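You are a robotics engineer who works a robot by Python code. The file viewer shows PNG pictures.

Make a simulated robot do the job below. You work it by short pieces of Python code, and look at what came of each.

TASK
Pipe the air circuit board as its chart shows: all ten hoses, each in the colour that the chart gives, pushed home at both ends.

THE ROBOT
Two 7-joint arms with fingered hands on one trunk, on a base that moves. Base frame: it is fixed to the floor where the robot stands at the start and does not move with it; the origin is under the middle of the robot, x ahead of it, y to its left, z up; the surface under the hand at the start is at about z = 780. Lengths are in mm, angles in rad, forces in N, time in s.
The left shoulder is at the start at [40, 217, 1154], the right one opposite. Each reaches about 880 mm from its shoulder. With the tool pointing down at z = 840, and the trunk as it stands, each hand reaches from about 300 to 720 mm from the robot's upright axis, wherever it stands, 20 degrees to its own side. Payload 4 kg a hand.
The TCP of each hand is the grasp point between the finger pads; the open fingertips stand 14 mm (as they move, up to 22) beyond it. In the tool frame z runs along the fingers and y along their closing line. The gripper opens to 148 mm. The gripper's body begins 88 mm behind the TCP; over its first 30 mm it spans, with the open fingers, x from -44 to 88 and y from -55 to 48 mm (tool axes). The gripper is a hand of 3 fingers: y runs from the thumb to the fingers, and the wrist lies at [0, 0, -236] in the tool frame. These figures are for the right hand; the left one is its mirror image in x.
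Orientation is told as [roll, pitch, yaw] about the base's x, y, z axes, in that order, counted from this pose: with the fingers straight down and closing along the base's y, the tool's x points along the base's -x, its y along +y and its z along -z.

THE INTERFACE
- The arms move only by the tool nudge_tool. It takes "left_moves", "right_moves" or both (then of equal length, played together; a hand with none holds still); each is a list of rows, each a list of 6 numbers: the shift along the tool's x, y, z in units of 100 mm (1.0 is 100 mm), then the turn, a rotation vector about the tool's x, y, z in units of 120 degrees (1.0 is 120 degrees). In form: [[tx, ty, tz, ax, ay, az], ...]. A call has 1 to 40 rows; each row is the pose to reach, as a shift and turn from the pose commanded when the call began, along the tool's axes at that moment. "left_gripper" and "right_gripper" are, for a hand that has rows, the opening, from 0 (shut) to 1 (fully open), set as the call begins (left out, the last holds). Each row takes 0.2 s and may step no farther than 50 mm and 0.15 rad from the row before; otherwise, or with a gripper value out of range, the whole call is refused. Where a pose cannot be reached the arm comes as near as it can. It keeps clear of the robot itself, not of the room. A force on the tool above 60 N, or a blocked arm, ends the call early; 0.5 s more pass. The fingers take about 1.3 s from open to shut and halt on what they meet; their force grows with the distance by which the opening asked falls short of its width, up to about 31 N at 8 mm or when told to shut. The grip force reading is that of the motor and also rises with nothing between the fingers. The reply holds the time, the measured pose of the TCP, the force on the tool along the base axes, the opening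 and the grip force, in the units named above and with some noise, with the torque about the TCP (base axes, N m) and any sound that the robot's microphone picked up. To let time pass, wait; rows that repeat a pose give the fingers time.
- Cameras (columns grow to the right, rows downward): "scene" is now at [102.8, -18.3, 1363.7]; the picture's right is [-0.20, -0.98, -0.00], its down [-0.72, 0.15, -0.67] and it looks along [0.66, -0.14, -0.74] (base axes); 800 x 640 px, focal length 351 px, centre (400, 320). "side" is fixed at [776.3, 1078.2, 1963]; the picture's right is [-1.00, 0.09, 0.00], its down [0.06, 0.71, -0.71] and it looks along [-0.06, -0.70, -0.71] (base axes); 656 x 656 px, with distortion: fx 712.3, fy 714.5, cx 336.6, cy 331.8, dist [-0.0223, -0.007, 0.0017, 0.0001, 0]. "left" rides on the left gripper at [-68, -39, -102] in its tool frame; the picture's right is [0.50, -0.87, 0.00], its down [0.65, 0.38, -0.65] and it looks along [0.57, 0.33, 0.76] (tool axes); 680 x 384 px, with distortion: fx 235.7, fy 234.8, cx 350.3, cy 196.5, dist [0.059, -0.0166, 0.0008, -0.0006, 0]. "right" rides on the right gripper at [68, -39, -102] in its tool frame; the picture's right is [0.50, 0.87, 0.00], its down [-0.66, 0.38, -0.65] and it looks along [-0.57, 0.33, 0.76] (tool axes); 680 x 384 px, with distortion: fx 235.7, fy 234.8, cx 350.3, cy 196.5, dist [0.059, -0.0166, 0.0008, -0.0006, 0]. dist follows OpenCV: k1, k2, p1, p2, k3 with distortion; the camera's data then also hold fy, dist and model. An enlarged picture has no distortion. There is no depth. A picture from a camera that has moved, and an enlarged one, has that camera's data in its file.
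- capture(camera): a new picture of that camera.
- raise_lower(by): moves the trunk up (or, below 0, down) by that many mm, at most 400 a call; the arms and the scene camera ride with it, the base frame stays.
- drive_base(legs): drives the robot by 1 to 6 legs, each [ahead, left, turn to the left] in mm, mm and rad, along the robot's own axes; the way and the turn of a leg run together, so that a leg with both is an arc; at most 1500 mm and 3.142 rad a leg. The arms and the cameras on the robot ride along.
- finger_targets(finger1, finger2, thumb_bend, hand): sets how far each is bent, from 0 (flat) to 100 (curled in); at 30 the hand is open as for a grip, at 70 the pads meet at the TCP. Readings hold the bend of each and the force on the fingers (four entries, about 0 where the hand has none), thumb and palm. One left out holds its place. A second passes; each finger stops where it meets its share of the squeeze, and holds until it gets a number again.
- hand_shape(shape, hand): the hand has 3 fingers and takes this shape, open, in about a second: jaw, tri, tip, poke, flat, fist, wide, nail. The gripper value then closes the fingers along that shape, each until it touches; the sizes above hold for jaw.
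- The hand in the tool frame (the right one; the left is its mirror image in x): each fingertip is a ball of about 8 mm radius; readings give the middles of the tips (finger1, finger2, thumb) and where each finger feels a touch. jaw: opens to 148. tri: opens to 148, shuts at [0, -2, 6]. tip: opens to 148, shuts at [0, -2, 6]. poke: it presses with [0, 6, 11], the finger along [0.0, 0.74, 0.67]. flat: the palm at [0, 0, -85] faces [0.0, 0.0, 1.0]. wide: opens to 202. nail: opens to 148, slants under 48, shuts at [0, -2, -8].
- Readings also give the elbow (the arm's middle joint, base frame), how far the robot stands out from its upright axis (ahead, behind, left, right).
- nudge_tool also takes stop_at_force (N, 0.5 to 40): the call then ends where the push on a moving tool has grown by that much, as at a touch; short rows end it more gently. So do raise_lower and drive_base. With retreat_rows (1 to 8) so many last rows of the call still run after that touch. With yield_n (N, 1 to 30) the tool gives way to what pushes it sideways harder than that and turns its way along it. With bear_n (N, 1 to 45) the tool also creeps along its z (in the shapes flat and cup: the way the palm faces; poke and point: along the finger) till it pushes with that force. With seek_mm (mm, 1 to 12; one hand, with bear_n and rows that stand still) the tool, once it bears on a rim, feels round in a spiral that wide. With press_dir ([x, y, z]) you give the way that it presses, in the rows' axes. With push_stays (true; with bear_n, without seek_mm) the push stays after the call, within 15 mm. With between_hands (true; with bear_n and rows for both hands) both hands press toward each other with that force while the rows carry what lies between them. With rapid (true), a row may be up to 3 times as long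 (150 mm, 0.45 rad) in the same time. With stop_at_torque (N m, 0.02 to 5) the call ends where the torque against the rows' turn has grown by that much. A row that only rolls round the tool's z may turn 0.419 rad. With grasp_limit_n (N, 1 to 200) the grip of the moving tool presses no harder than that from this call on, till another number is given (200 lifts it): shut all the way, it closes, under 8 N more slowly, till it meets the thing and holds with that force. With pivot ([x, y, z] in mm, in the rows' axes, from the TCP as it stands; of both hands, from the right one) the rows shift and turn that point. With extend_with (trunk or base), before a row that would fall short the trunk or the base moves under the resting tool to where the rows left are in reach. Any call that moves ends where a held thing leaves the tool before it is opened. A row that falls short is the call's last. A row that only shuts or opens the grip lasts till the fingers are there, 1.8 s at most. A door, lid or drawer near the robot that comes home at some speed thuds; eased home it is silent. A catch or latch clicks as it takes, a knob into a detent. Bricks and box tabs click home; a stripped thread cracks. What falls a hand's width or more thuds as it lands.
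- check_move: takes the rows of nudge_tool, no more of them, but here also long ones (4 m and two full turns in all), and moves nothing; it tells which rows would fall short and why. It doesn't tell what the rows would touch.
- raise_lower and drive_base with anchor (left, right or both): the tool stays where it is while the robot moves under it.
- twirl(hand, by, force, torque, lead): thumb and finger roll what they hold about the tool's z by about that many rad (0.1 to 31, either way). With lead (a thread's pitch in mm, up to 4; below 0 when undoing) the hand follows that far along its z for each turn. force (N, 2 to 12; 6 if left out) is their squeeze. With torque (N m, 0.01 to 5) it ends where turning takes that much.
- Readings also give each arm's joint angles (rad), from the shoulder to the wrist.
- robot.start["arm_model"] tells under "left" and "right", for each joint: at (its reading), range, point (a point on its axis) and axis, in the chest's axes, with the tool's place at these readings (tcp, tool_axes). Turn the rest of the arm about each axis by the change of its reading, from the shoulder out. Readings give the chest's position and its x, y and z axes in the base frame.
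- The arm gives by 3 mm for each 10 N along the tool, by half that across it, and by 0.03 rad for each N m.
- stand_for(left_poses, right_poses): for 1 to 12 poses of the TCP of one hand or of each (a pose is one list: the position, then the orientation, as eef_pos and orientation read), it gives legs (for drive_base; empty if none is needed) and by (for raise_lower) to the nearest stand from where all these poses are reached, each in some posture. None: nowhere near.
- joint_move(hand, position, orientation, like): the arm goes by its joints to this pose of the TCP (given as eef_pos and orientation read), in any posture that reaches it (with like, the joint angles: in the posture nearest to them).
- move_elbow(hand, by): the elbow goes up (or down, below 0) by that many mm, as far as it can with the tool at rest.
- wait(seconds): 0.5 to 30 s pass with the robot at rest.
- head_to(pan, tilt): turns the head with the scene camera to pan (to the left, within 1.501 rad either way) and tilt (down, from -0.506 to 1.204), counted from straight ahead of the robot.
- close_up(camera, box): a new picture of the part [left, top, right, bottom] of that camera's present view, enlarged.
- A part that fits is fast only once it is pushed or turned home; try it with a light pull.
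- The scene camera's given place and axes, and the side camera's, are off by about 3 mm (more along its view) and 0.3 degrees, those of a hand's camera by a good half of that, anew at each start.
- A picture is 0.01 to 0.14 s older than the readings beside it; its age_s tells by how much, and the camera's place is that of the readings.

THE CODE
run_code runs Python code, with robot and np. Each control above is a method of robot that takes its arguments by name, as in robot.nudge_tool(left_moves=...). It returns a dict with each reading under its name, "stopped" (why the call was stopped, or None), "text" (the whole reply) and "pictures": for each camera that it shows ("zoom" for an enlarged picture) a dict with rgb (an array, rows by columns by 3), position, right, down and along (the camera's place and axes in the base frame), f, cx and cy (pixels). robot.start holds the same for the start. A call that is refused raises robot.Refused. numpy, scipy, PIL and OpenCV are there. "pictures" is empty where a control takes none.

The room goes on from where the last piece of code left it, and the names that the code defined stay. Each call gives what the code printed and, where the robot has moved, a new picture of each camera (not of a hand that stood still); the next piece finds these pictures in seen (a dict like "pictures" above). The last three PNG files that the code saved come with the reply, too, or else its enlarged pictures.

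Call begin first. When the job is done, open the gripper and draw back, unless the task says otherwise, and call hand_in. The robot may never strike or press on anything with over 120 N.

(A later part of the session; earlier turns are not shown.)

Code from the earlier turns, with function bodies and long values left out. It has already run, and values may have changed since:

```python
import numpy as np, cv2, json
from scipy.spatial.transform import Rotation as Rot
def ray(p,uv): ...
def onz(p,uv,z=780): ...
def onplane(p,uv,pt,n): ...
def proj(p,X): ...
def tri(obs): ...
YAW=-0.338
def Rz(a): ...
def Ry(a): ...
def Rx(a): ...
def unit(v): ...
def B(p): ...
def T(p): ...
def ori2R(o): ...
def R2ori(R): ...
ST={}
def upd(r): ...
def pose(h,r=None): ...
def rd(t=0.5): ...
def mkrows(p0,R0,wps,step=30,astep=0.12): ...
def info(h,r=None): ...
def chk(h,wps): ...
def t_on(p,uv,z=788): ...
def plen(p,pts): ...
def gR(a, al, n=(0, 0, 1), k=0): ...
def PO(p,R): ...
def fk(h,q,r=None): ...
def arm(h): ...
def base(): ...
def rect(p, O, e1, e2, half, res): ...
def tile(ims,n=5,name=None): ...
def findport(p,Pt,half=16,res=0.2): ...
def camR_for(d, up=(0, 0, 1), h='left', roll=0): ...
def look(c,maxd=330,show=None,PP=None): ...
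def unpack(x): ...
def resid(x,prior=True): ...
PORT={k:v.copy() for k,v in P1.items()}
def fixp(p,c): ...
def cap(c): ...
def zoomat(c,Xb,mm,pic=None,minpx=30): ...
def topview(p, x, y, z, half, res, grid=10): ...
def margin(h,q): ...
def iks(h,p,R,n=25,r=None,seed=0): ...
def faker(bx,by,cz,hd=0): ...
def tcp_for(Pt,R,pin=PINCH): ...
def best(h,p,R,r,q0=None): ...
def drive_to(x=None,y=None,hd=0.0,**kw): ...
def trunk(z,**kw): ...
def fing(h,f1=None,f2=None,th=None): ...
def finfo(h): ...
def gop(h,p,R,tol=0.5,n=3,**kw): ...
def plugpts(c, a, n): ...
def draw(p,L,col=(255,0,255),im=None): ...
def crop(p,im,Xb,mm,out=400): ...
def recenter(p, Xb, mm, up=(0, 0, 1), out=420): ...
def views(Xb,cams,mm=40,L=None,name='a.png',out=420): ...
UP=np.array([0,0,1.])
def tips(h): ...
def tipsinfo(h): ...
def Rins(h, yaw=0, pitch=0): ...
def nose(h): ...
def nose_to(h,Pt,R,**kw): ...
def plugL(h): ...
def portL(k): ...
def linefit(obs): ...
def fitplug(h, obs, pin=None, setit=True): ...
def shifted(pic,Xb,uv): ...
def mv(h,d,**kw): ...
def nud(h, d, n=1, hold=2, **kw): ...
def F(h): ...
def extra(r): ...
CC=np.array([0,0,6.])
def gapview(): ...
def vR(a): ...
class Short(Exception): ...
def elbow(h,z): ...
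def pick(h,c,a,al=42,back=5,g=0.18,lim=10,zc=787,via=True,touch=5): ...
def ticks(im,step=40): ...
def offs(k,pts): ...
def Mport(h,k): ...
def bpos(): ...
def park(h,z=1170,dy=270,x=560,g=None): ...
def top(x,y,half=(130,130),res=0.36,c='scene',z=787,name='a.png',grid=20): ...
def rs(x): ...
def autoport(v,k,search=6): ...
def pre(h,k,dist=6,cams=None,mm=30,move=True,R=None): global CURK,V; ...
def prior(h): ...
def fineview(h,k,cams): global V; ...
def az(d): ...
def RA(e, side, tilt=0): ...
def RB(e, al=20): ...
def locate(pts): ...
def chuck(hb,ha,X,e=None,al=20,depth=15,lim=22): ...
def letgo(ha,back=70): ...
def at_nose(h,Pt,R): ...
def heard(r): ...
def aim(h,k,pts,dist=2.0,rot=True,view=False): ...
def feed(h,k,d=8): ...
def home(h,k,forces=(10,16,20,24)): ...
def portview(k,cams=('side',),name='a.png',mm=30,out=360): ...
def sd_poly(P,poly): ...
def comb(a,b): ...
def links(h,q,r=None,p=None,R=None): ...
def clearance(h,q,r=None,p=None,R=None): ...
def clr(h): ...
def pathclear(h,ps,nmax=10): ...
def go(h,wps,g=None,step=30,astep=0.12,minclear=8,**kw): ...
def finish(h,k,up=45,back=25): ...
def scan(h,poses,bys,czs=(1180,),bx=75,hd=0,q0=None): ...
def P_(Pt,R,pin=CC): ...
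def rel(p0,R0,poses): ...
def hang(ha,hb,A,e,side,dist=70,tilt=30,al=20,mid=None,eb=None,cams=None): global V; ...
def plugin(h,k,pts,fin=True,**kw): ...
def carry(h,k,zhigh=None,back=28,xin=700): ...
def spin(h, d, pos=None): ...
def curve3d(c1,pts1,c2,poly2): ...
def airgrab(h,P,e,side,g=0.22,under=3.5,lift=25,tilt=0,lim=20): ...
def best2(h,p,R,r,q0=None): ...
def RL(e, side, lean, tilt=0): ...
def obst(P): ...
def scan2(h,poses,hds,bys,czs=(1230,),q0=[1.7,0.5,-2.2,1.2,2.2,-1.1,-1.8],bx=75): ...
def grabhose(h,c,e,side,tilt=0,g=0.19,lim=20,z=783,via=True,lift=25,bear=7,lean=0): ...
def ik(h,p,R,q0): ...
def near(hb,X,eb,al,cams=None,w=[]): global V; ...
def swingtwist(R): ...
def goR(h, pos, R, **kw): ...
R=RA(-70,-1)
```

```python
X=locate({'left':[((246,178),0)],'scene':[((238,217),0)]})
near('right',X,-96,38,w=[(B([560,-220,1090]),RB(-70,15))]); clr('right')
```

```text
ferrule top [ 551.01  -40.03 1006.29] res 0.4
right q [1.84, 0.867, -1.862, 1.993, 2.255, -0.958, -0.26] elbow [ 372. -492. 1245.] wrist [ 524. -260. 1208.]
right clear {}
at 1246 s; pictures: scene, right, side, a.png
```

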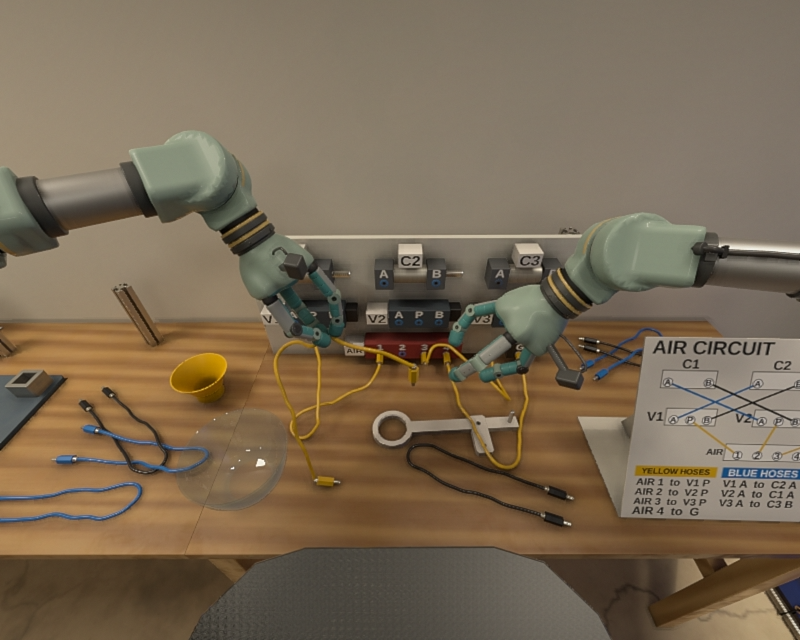

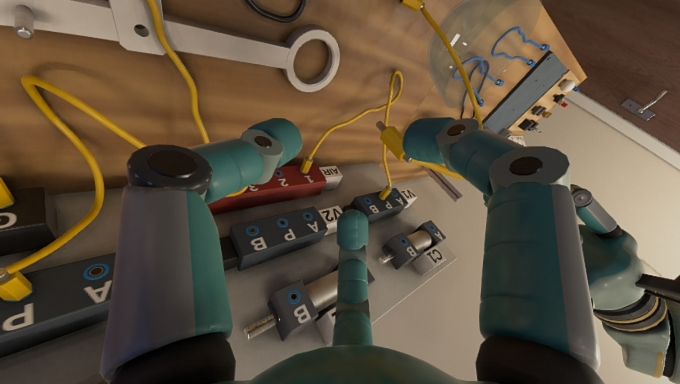

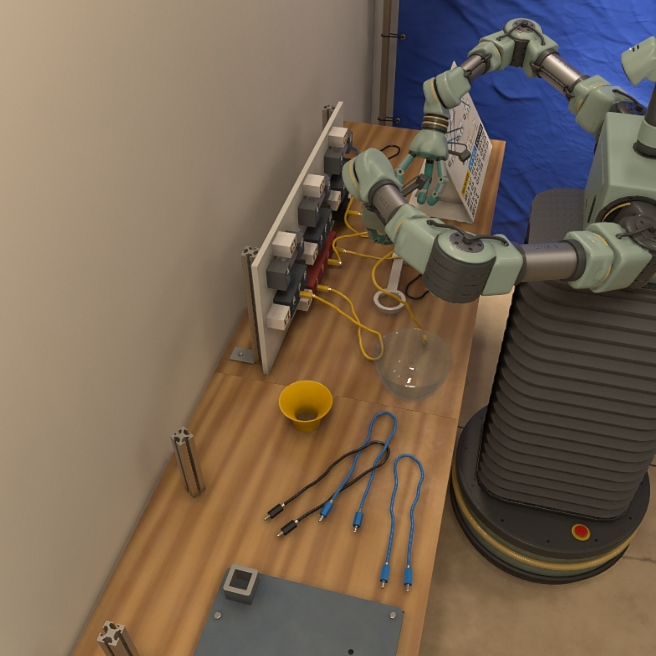

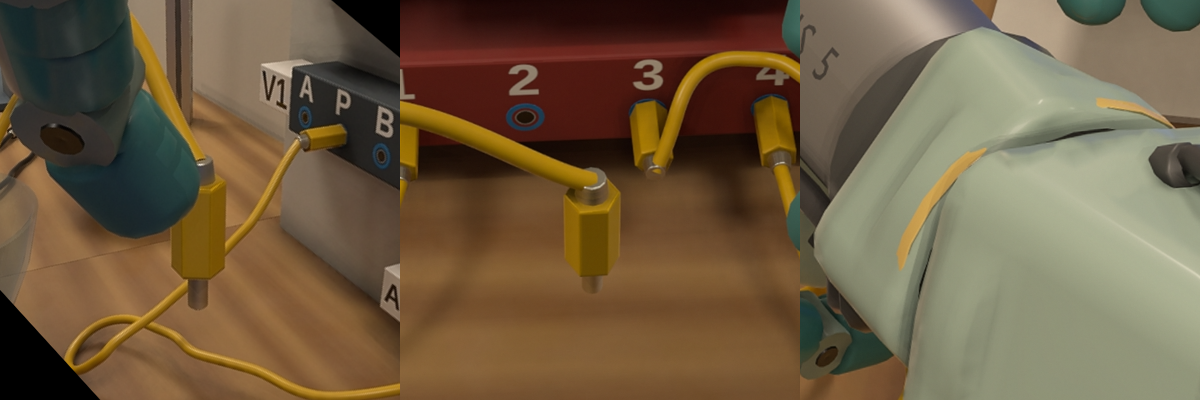

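```python
X=locate({'right':[((200,161),0),((198,307),45.5)],'scene':[((194,178),0),((192,291),45.5)]})
chuck('right','left',X,e=-94,al=38,depth=18,lim=20); rd(0.5)
V=views(B(nose('right')+[0,0,20]),['right','scene','left'],40,out=400)
```

```text
ferrule top [ 550.75  -38.08 1000.81] res 1.8
hose azimuth -94 dist 130.0 dz -59.0
right bend [68.0, 68.0, 67.0] tips [[9.7, 6.1, 5.3], [-11.7, 7.3, 5.1], [-0.2, -9.9, 4.2]] ff [18.1, 17.7, 0.0, 0.0, 14.8, 0.0] gf 19.7 [('right_touch', [[6.1, 4.3, 5.2], [-7.2, 3.8, 4.1], [-0.4, -6.4, 5.8]])]
at 1254 s; pictures: scene, right, side, a.png
```

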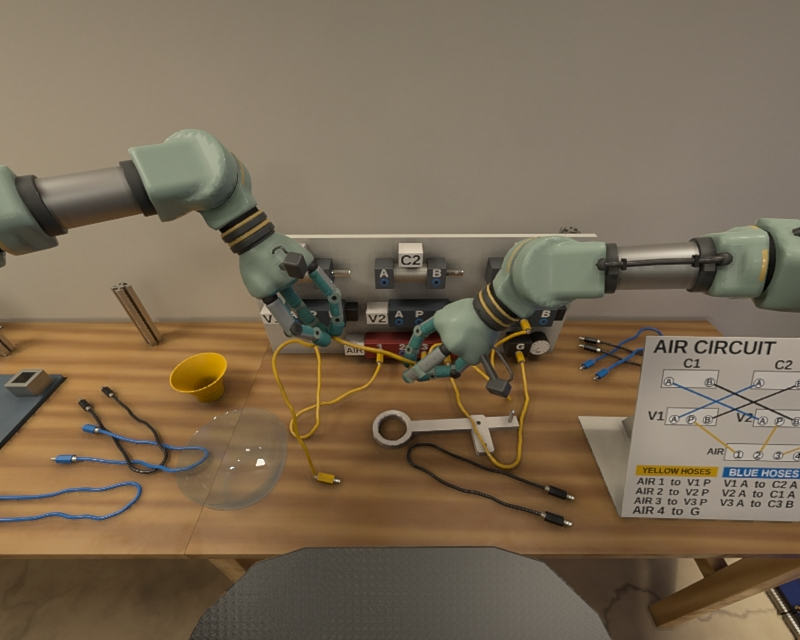

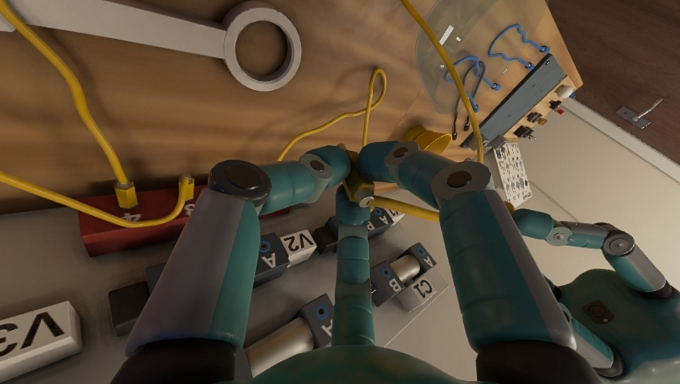

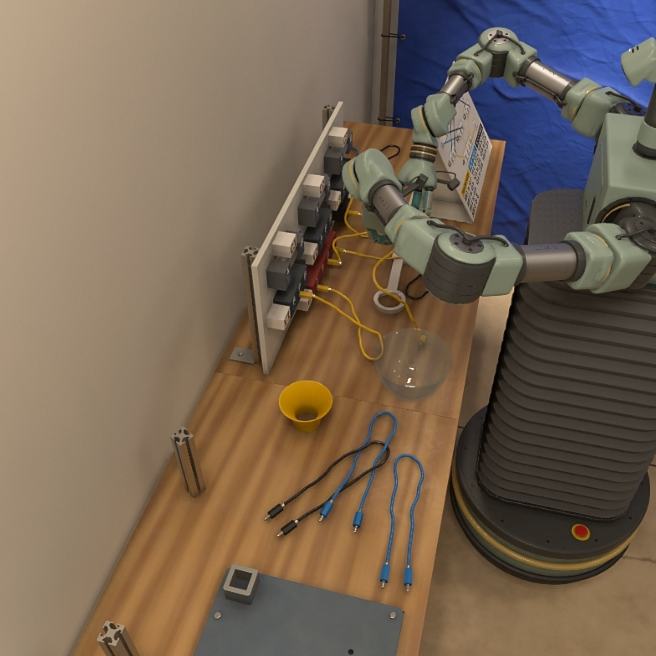

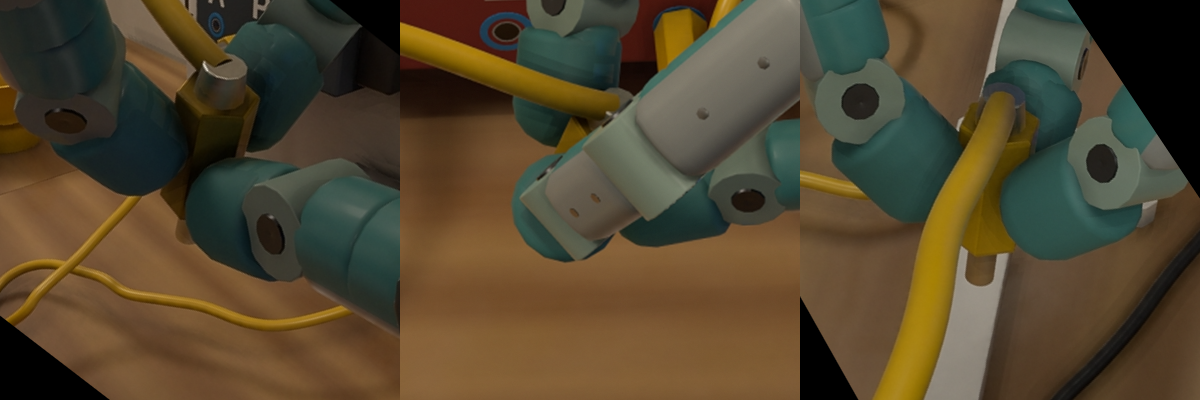

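```python
H=fitplug('right',[(V['right'],(224,68),46),(V['right'],(186,238),0.4),(V['left'],(202,96),46),(V['left'],(180,280),0.4)])
print('slant',np.degrees(np.arccos(H['ax'][2])))
def letgo(ha,back=70,g=0.35):
    p,R=pose(ha); r=nud(ha,[0,0,0],hold=4,**{ha+'_gripper':g}); go(ha,[(p-R[:,2]*back,R)],quiet=True)
letgo('left'); go('left',[(B([500,380,1150]),RA(-100,-1,30))],quiet=True); finfo('right')
scan('right',[at_nose('right',PORT['A2']+[d,0,0],Rins('right')) for d in (-28,-6,12)],[bpos()[1]])
carry('right','A2'); pre('right','A2',6,cams=['right','side'])
```

```text
nose [-1.68 -6.8  30.73] ax [-0.   -0.34  0.94] world [554.81 -27.92 958.41] [ 0.03  0.31 -0.95] res 0.95
slant 19.81335104705687
Traceback (most recent call last):
  File "code166", line 5, in <module>
    letgo('left'); go('left',[(B([500,380,1150]),RA(-100,-1,30))],quiet=True); finfo('right')
                   ~~^^^^^^^^^^^^^^^^^^^^^^^^^^^^^^^^^^^^^^^^^^^^^^^^^^^^^^^^
  File "code77", line 41, in go
    return _go(h,wps,g=g,step=step,astep=astep,**kw)
  File "code46", line 7, in go
    if 'every row is in reach' not in t: raise Short(t.split('\n')[0])
                                         ^^^^^^^^^^^^^^^^^^^^^^^^^^^^^
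Short: left hand would fall short: row 4, 5, 6, 7, 8, 9 (row 4: joint 5 at its end (1 is at the shoulder); short by 18.0 mm and 0.0 rad; another posture of the arm reaches the last pose; with extend_with the robot looks for a place from which the rows are in reach)
at 1258 s; pictures: scene, left, side
```

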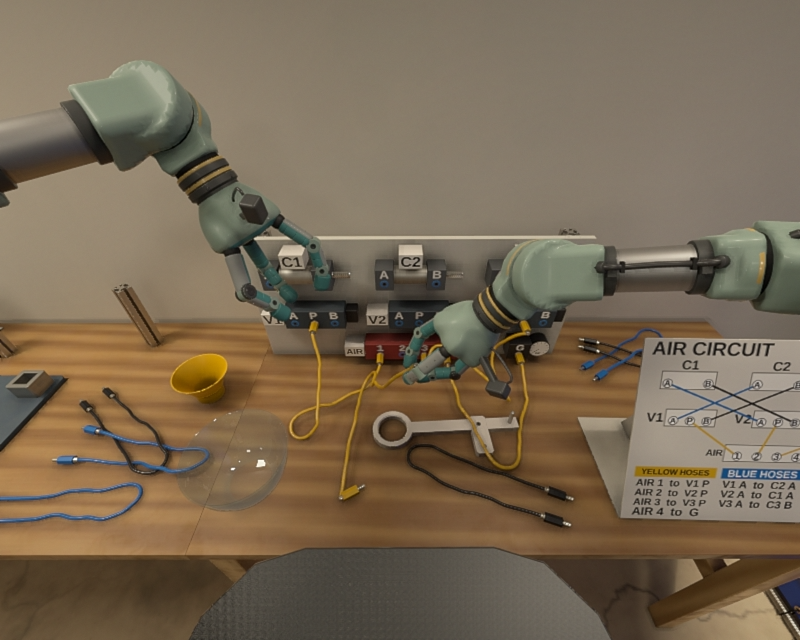

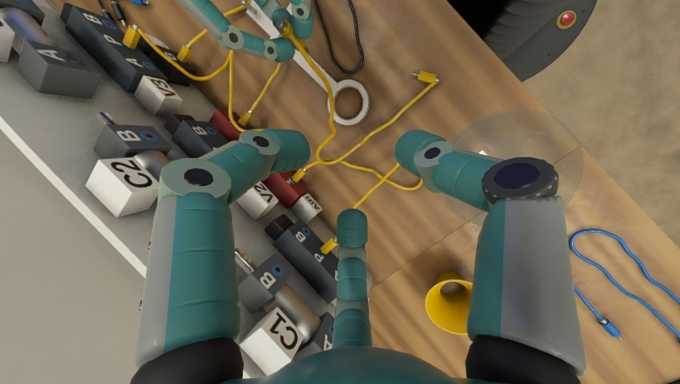

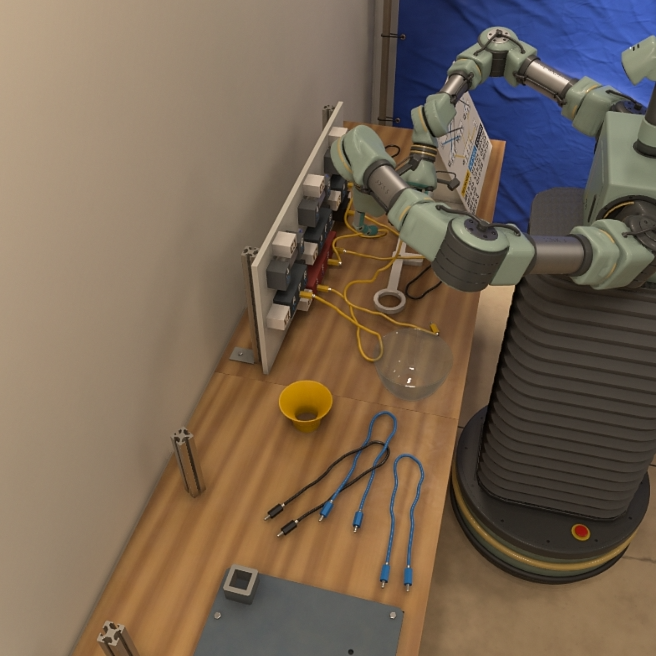

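```python
go('left',[(B([540,200,1140]),RA(-70,-1,30)),(B([480,380,1150]),RA(-40,-1,30))],quiet=True); finfo('right')
scan('right',[at_nose('right',PORT['A2']+[d,0,0],Rins('right')) for d in (-28,-6,12)],[bpos()[1]])
carry('right','A2'); pre('right','A2',6,cams=['right','side'])
```

```text
right bend [68.0, 68.0, 67.0] tips [[9.7, 6.1, 5.3], [-12.4, 7.5, 4.9], [-0.1, -11.3, 4.7]] ff [18.3, 17.9, 0.0, 0.1, 16.9, 0.0] gf 20.1 [('right_touch', [[6.1, 3.1, 4.7], [-8.5, 4.0, 3.5], [-0.8, -5.4, 4.9]])]
right -20.076443028511516 1180 ok m0.58 q7 -0.6 elz 1025 tool (28, 'body') | ok m0.57 q7 -0.7 elz 1025 tool (28, 'body') | ok m0.56 q7 -0.8 elz 1025 tool (28, 'body')
right q [1.318, 0.108, -2.192, 1.623, 0.578, -1.799, -0.393] elbow [ 467. -243. 1077.] wrist [464. -20. 909.]
right clear {'tool': (27, 'body'), 'table': (40, 'body')}
right port shift [9. 9.] 0.77 right port [354. 179.] nose [325. 190.] crimp [ 98. 363.]
side port [ 52. 211.] nose [101. 216.] crimp [457. 275.]
at 1272 s; pictures: scene, right, left, side, a.png
```

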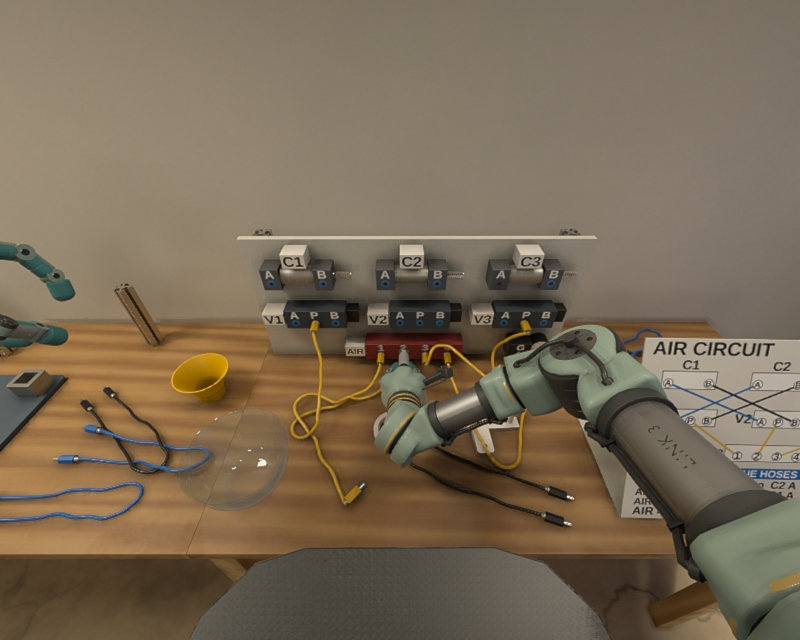

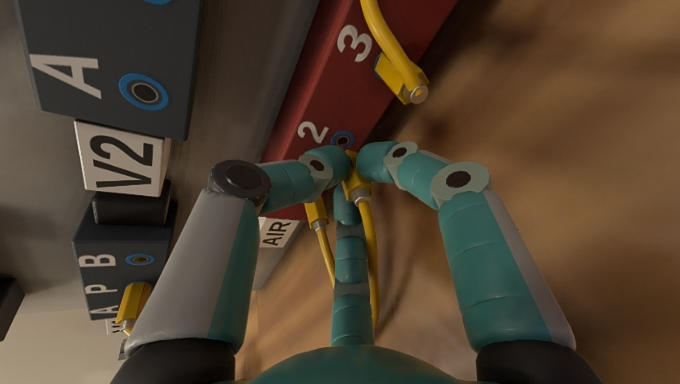

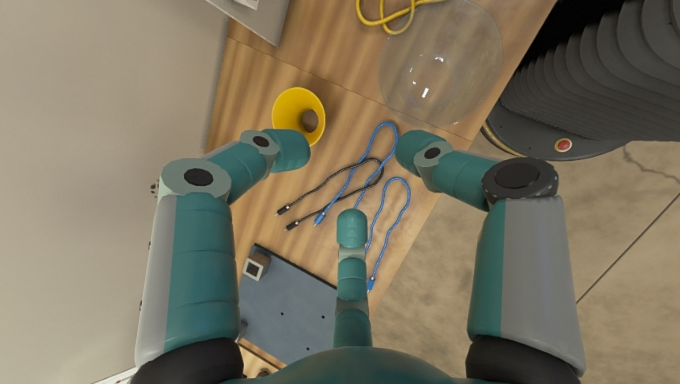

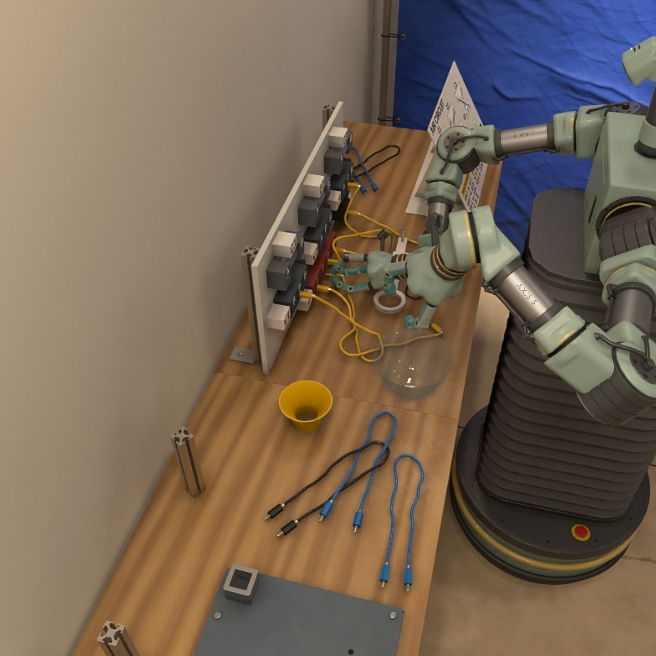

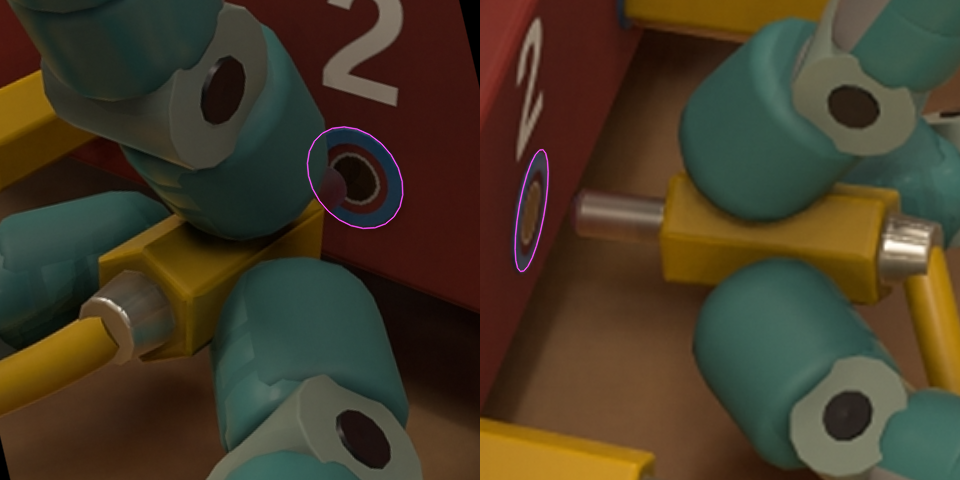

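```python
ok=plugin('right','A2',{'right':[((332,186),0.4),((106,330),46)],'side':[((97,213),0.4),((186,223),12),((454,248),46)]})
portview('A2',('side','right'));
```

```text
nose [-1.38 -7.37 31.5 ] ax [-0.01 -0.26  0.96] world [741.83 -20.6  823.77] [ 1.    0.01 -0.08] res 0.4
tool z [ 0.96 -0.01 -0.26]
right clear {'tool': (16, 'body'), 'table': (29, 'body')}
feed [7.  0.7 0. ] F [-3.  -0.1  0.1] None []
10 [ 5.3 -0.2  1. ] [-6.4 -0.7  0.6] [-0.02  0.03  0.01] None []
16 [9.9 0.5 1.5] [-12.1  -0.8   1.2] [-0.01  0.1   0.  ] None ['heard: snap']
snap True
pull [5.1 2.8 0. ]
held True F after [-1.1  0.7  0.2]
at 1286 s; pictures: scene, right, side, a.png
```

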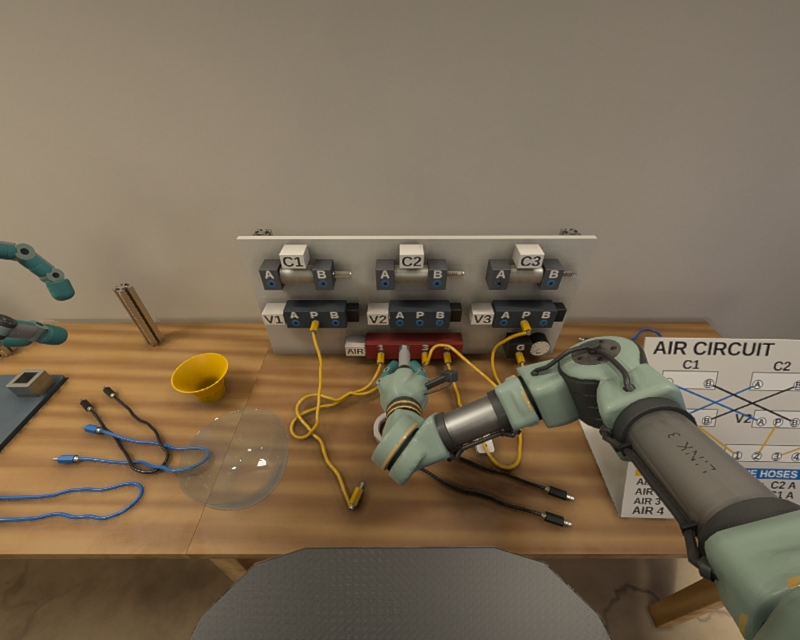

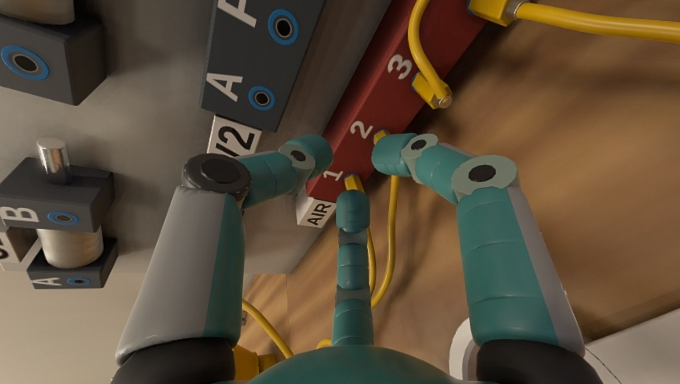

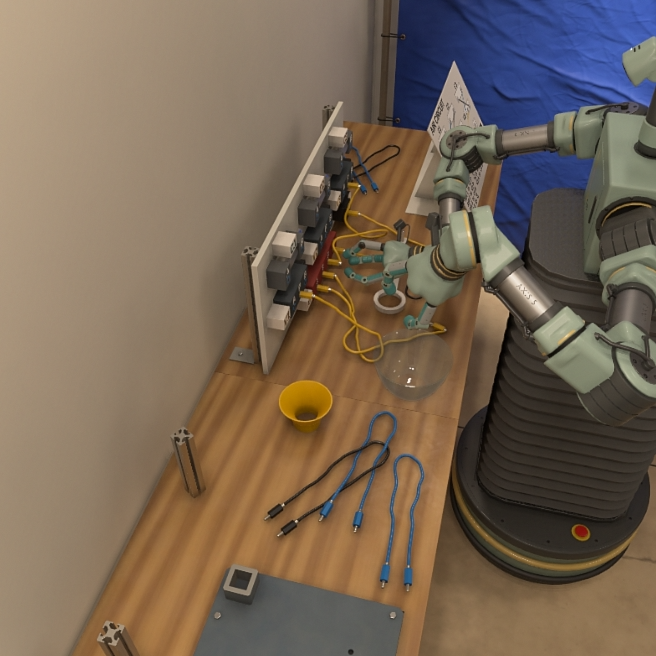

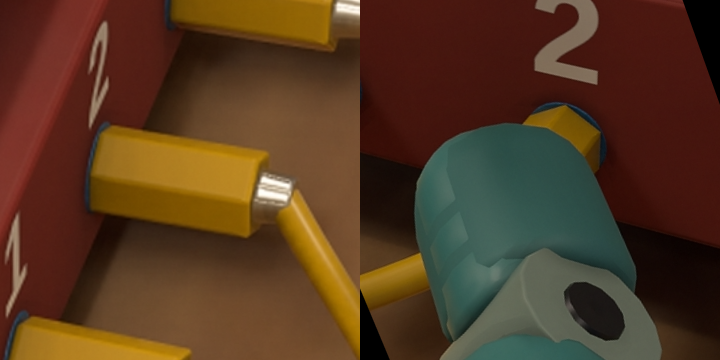

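```python
park('right',dy=270)
top(560,90,(130,170),0.36,name='a.png');top(600,130,(90,90),0.25,c='side',name='b.png');top(600,130,(90,90),0.25,c='scene',name='c.png');
```

```text
at 1290 s; pictures: scene, right, side, a.png, b.png, c.png
```

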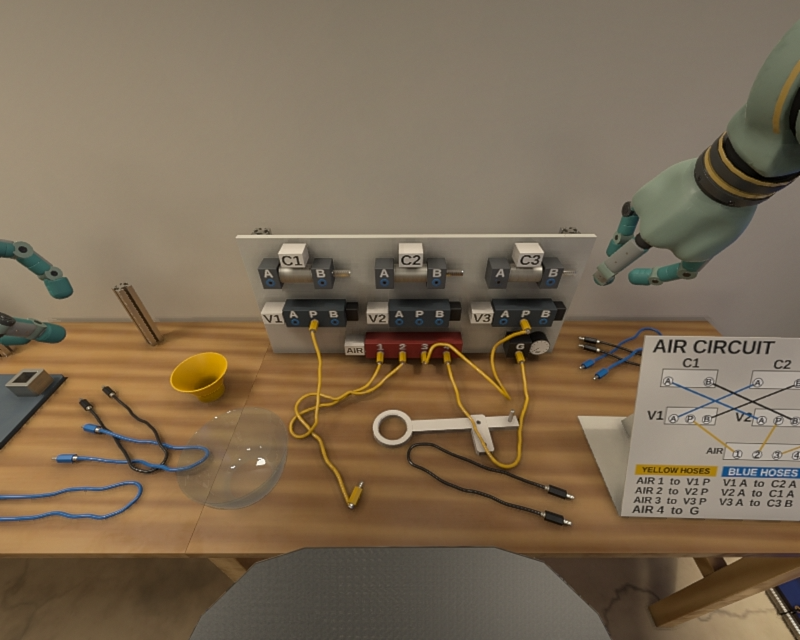

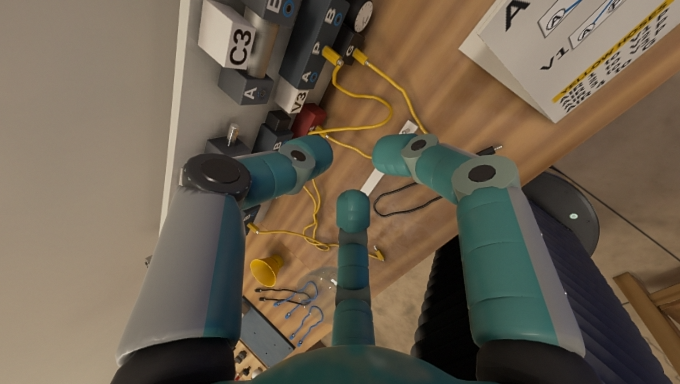

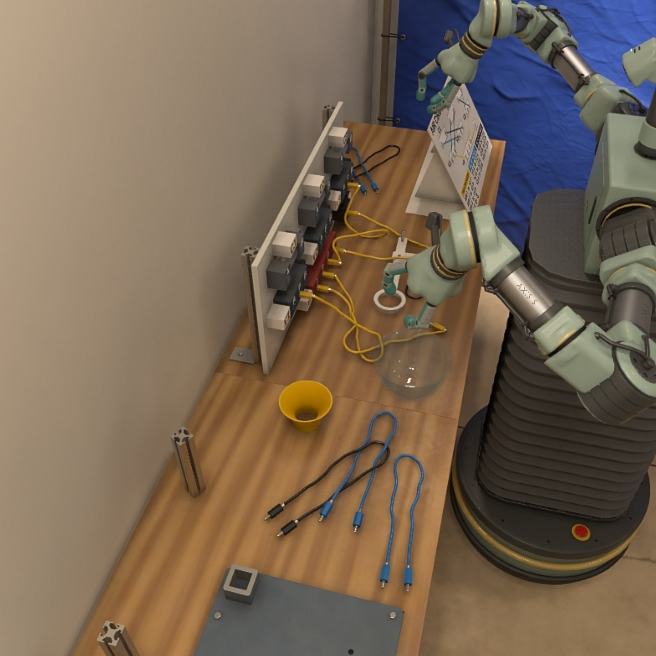

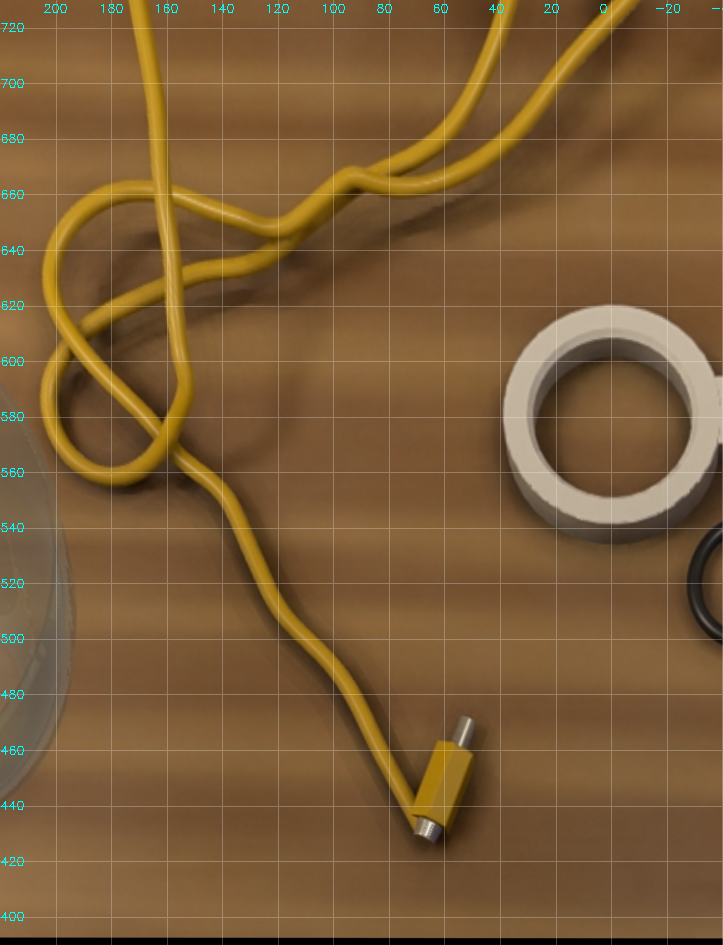

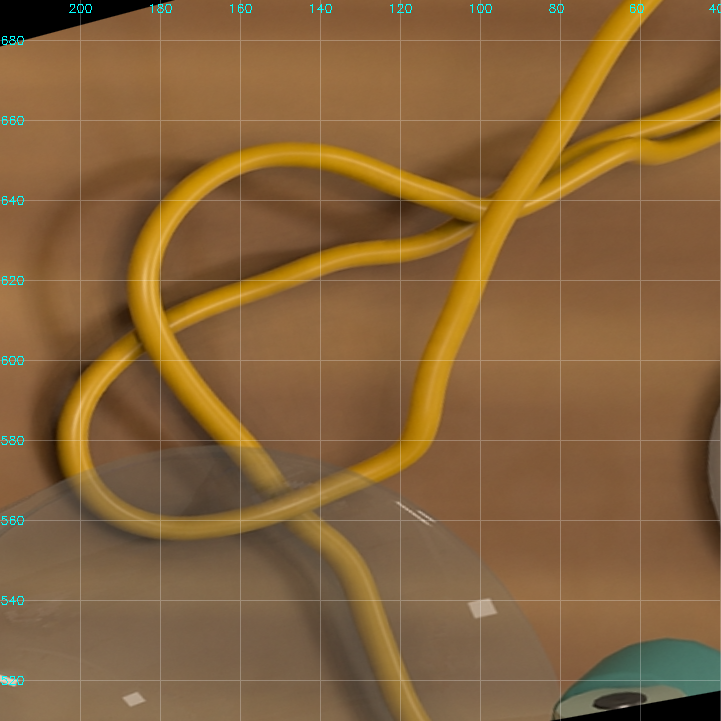

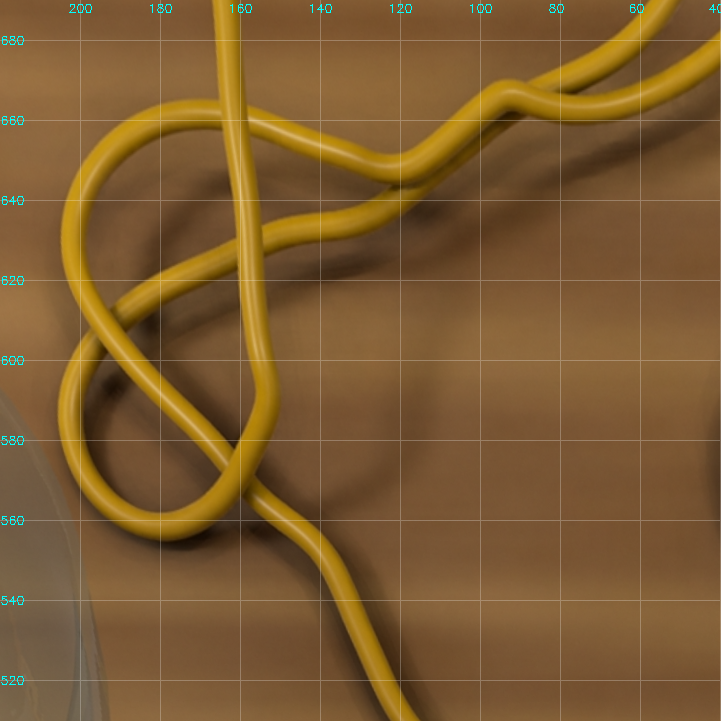

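```python
R=RA(-140,-1); goR('left',[490,100,960],R,g=0.19)
go('left',[(tcp_for([490,98,880],R,CC),R)],quiet=True); clr('left'); arm('left')
top(490,90,(70,70),0.25,c='left',name='a.png');
```

```text
left clear {}
left q [1.695, 0.525, -1.96, 2.068, 1.925, -1.457, 1.075] elbow [ 444.  361. 1218.] wrist [ 485.  101. 1125.]
at 1296 s; pictures: scene, left, side, a.png
```

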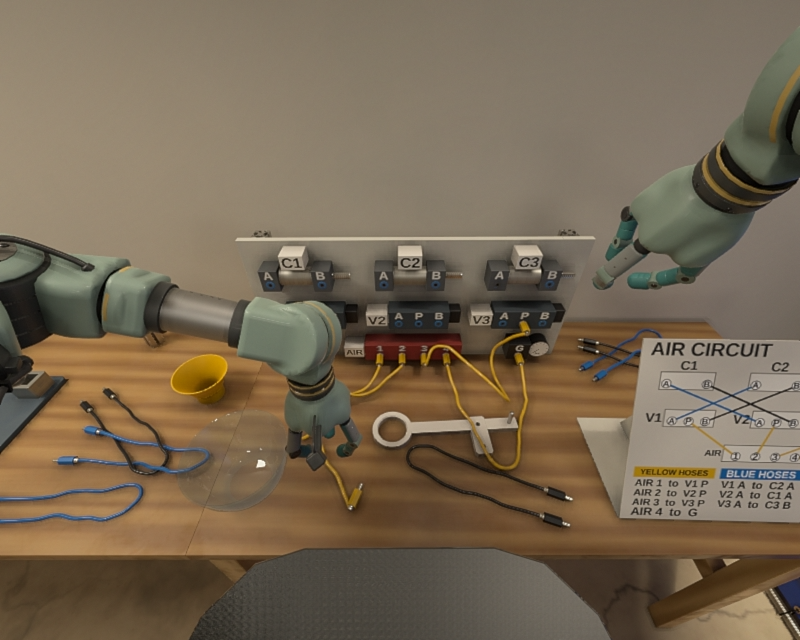

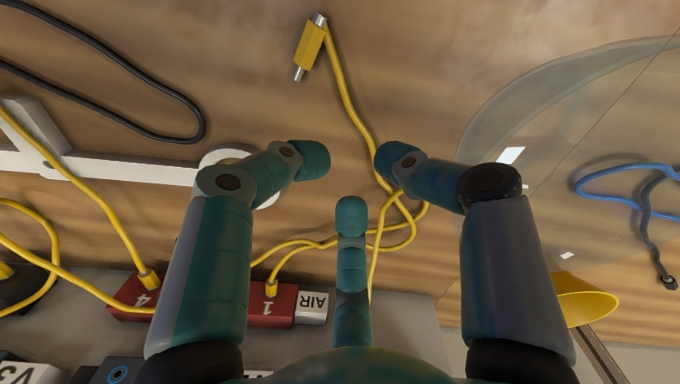

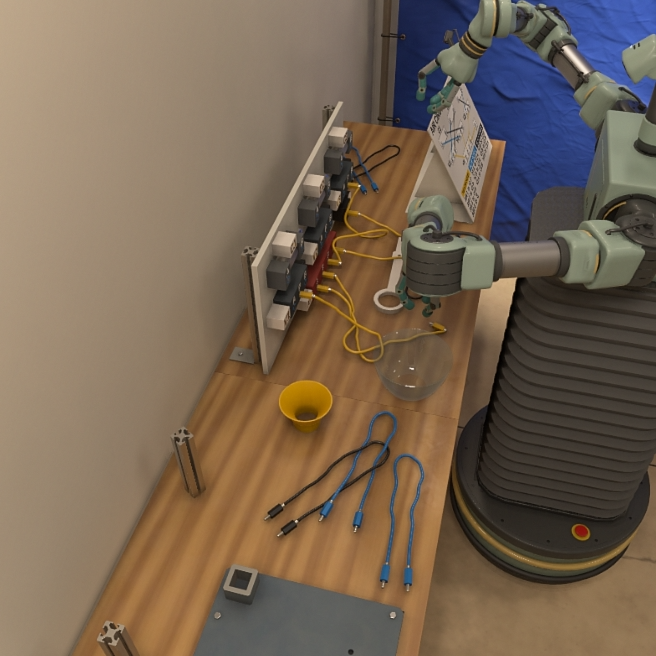

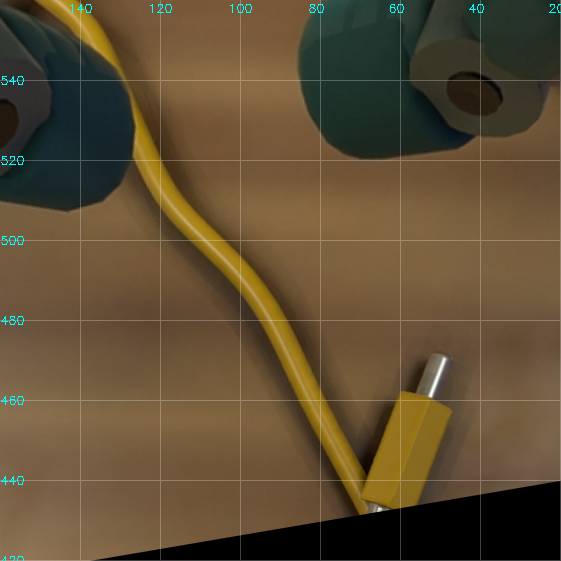

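```python
grabhose('left',(491,98),-140,-1,via=False)
go('left',[(B([480,20,830]),RA(-130,-1)),(B([490,-70,870]),RA(-115,-1))],quiet=True,step=10)
V=views(B([560,40,820]),['left','scene','side'],150,out=400)
```

```text
left clear {'bowl': (36, 'body')}
down: tips [[483.0, 77.8, 788.7], [512.6, 102.3, 789.6], [476.8, 115.2, 788.6]] F [-1.   0.3  5.4] [2.0, 0.0, 0.0, 0.0, 5.2, 0.0]
shut z [789.5 789.8 789.2] [-1.1  1.   7.7]
left clear {'bowl': (28, 'body')}
tips [[-6.0, 4.9, 6.7], [9.3, 6.2, 6.5], [0.4, -10.1, 7.0]] w 0.2 None
at 1313 s; pictures: scene, left, side, a.png
```

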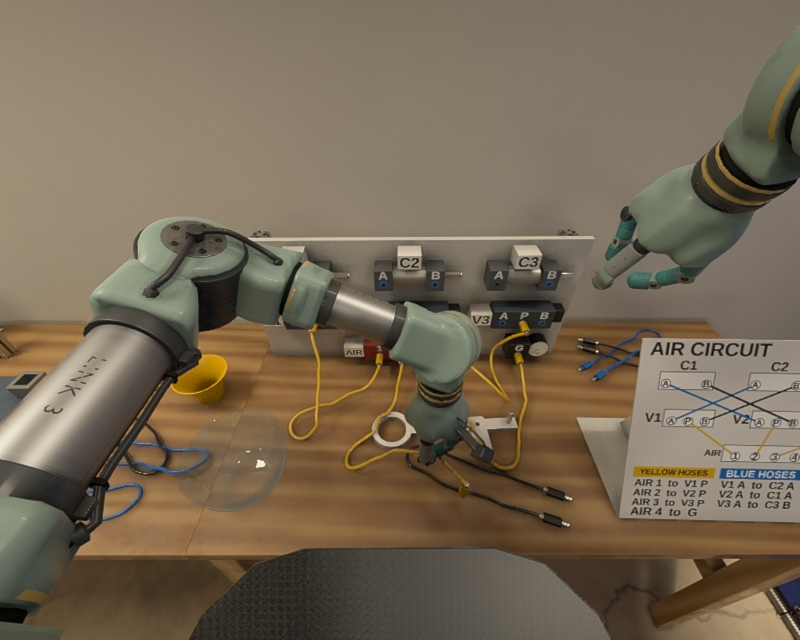

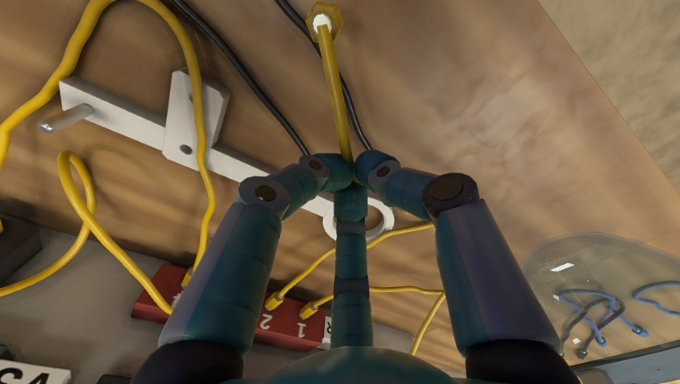

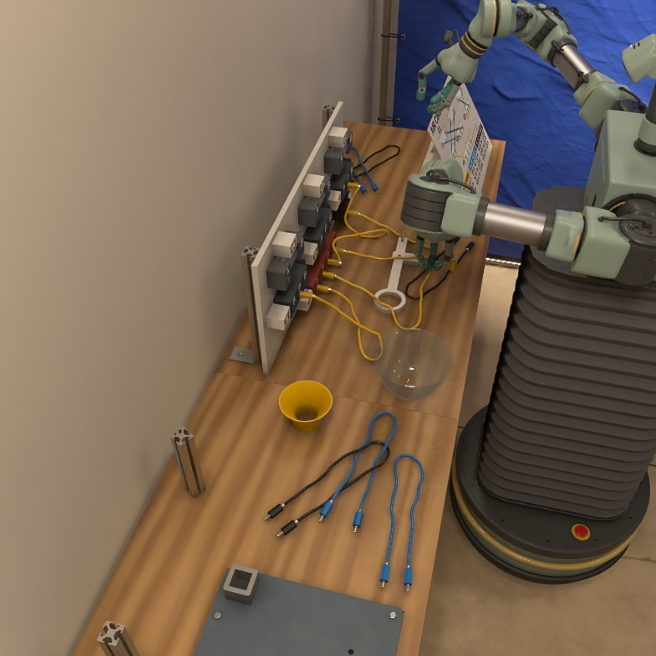

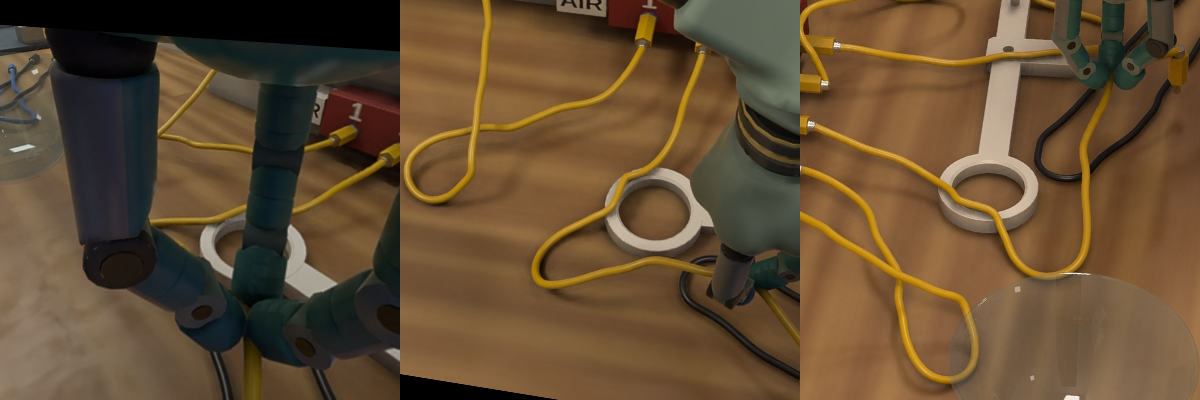

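```python
go('left',[(B([520,-40,960]),RA(-100,-1,10)),(B([565,-10,1015]),RA(-85,-1,30))],quiet=True,step=12)
near('right',[560,-75,1015],-96,25,w=[(B([560,-230,1100]),RB(-70,15))],cams=['right','scene','left']); clr('right')
```

```text
right q [1.777, 0.827, -1.674, 1.92, 2.279, -1.374, -0.03] elbow [ 384. -481. 1241.] wrist [ 538. -248. 1245.]
right clear {}
at 1323 s; pictures: scene, right, left, side, a.png
```

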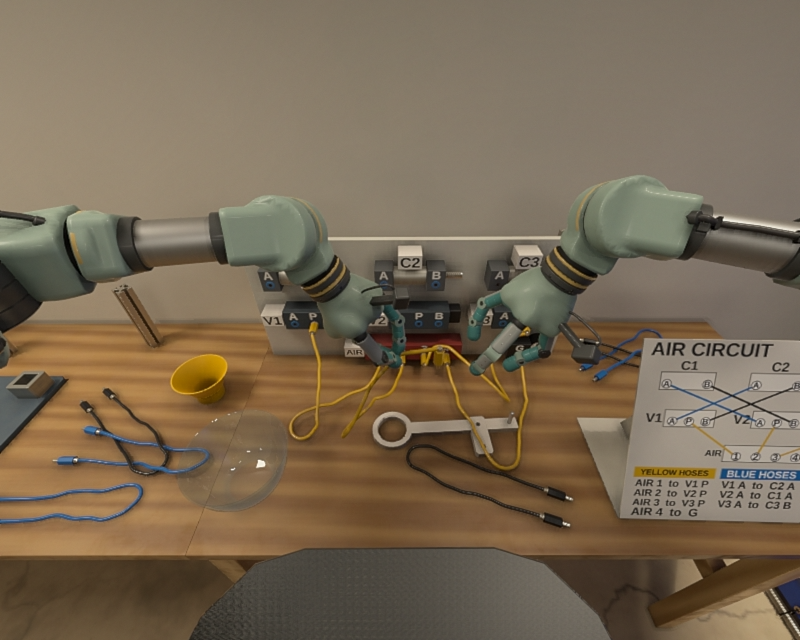

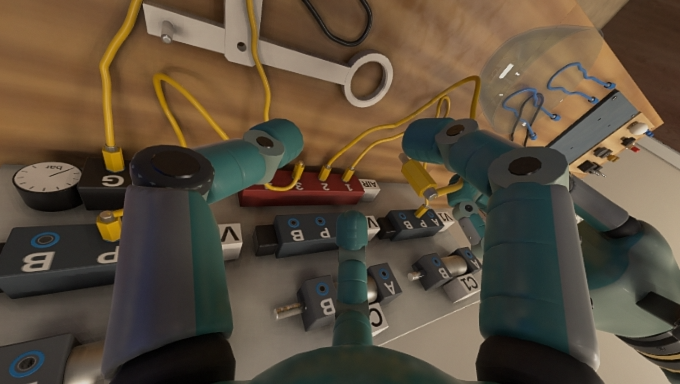

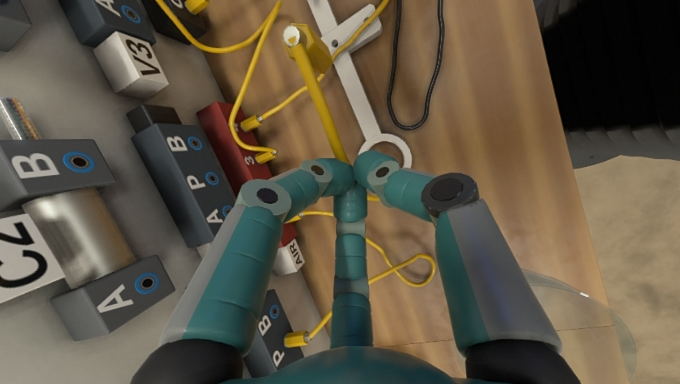

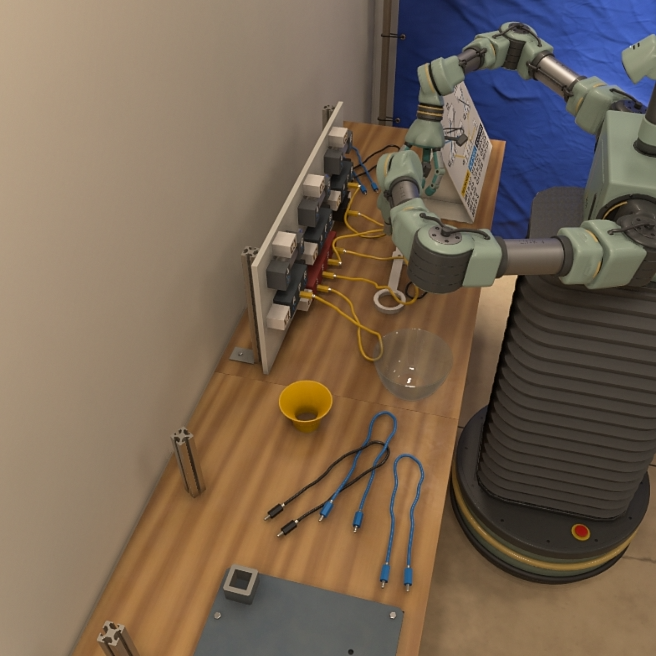

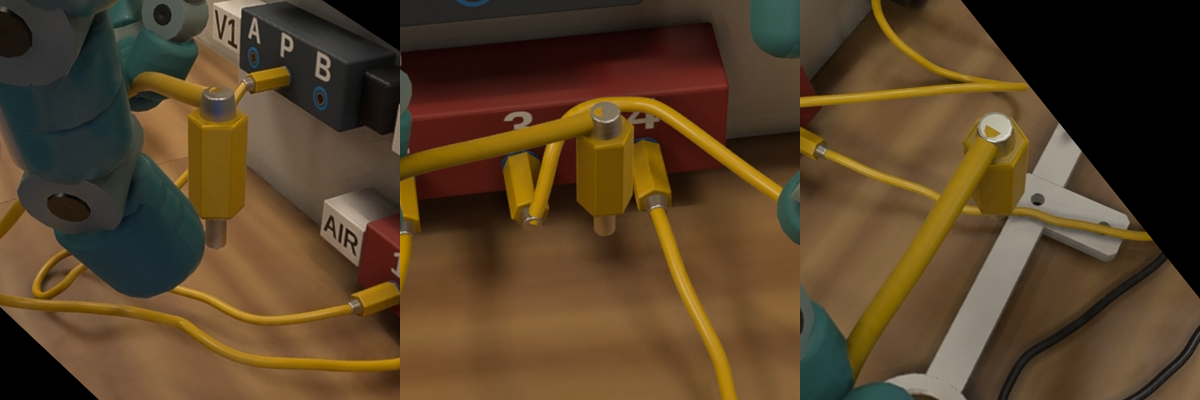

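```python
X=locate({'right':[((218,94),0),((215,245),45.5)],'scene':[((206,111),0),((204,232),45.5)],'left':[((196,128),0)]})
chuck('right','left',X,e=-94,al=25,depth=16,lim=20); nud('left',[0,0,0],hold=4,left_gripper=0.3); rd(0.5)
V=views(B(nose('right')+[0,0,20]),['right','scene','left'],40,out=400)
```

```text
ferrule top [ 563.06  -77.25 1030.81] res 1.1
hose azimuth -94 dist 71.0 dz 15.0
right bend [69.0, 66.0, 68.0] tips [[9.6, 5.7, 5.1], [-13.9, 7.5, 5.2], [-0.6, -9.9, 5.4]] ff [13.5, 12.5, 0.1, 0.0, 11.0, 0.1] gf 13.5 [('right_touch', [[4.4, 4.6, 5.3], [-9.9, 5.6, 4.0], [-0.2, -5.2, 6.0]])]
at 1335 s; pictures: scene, right, left, side, a.png
```

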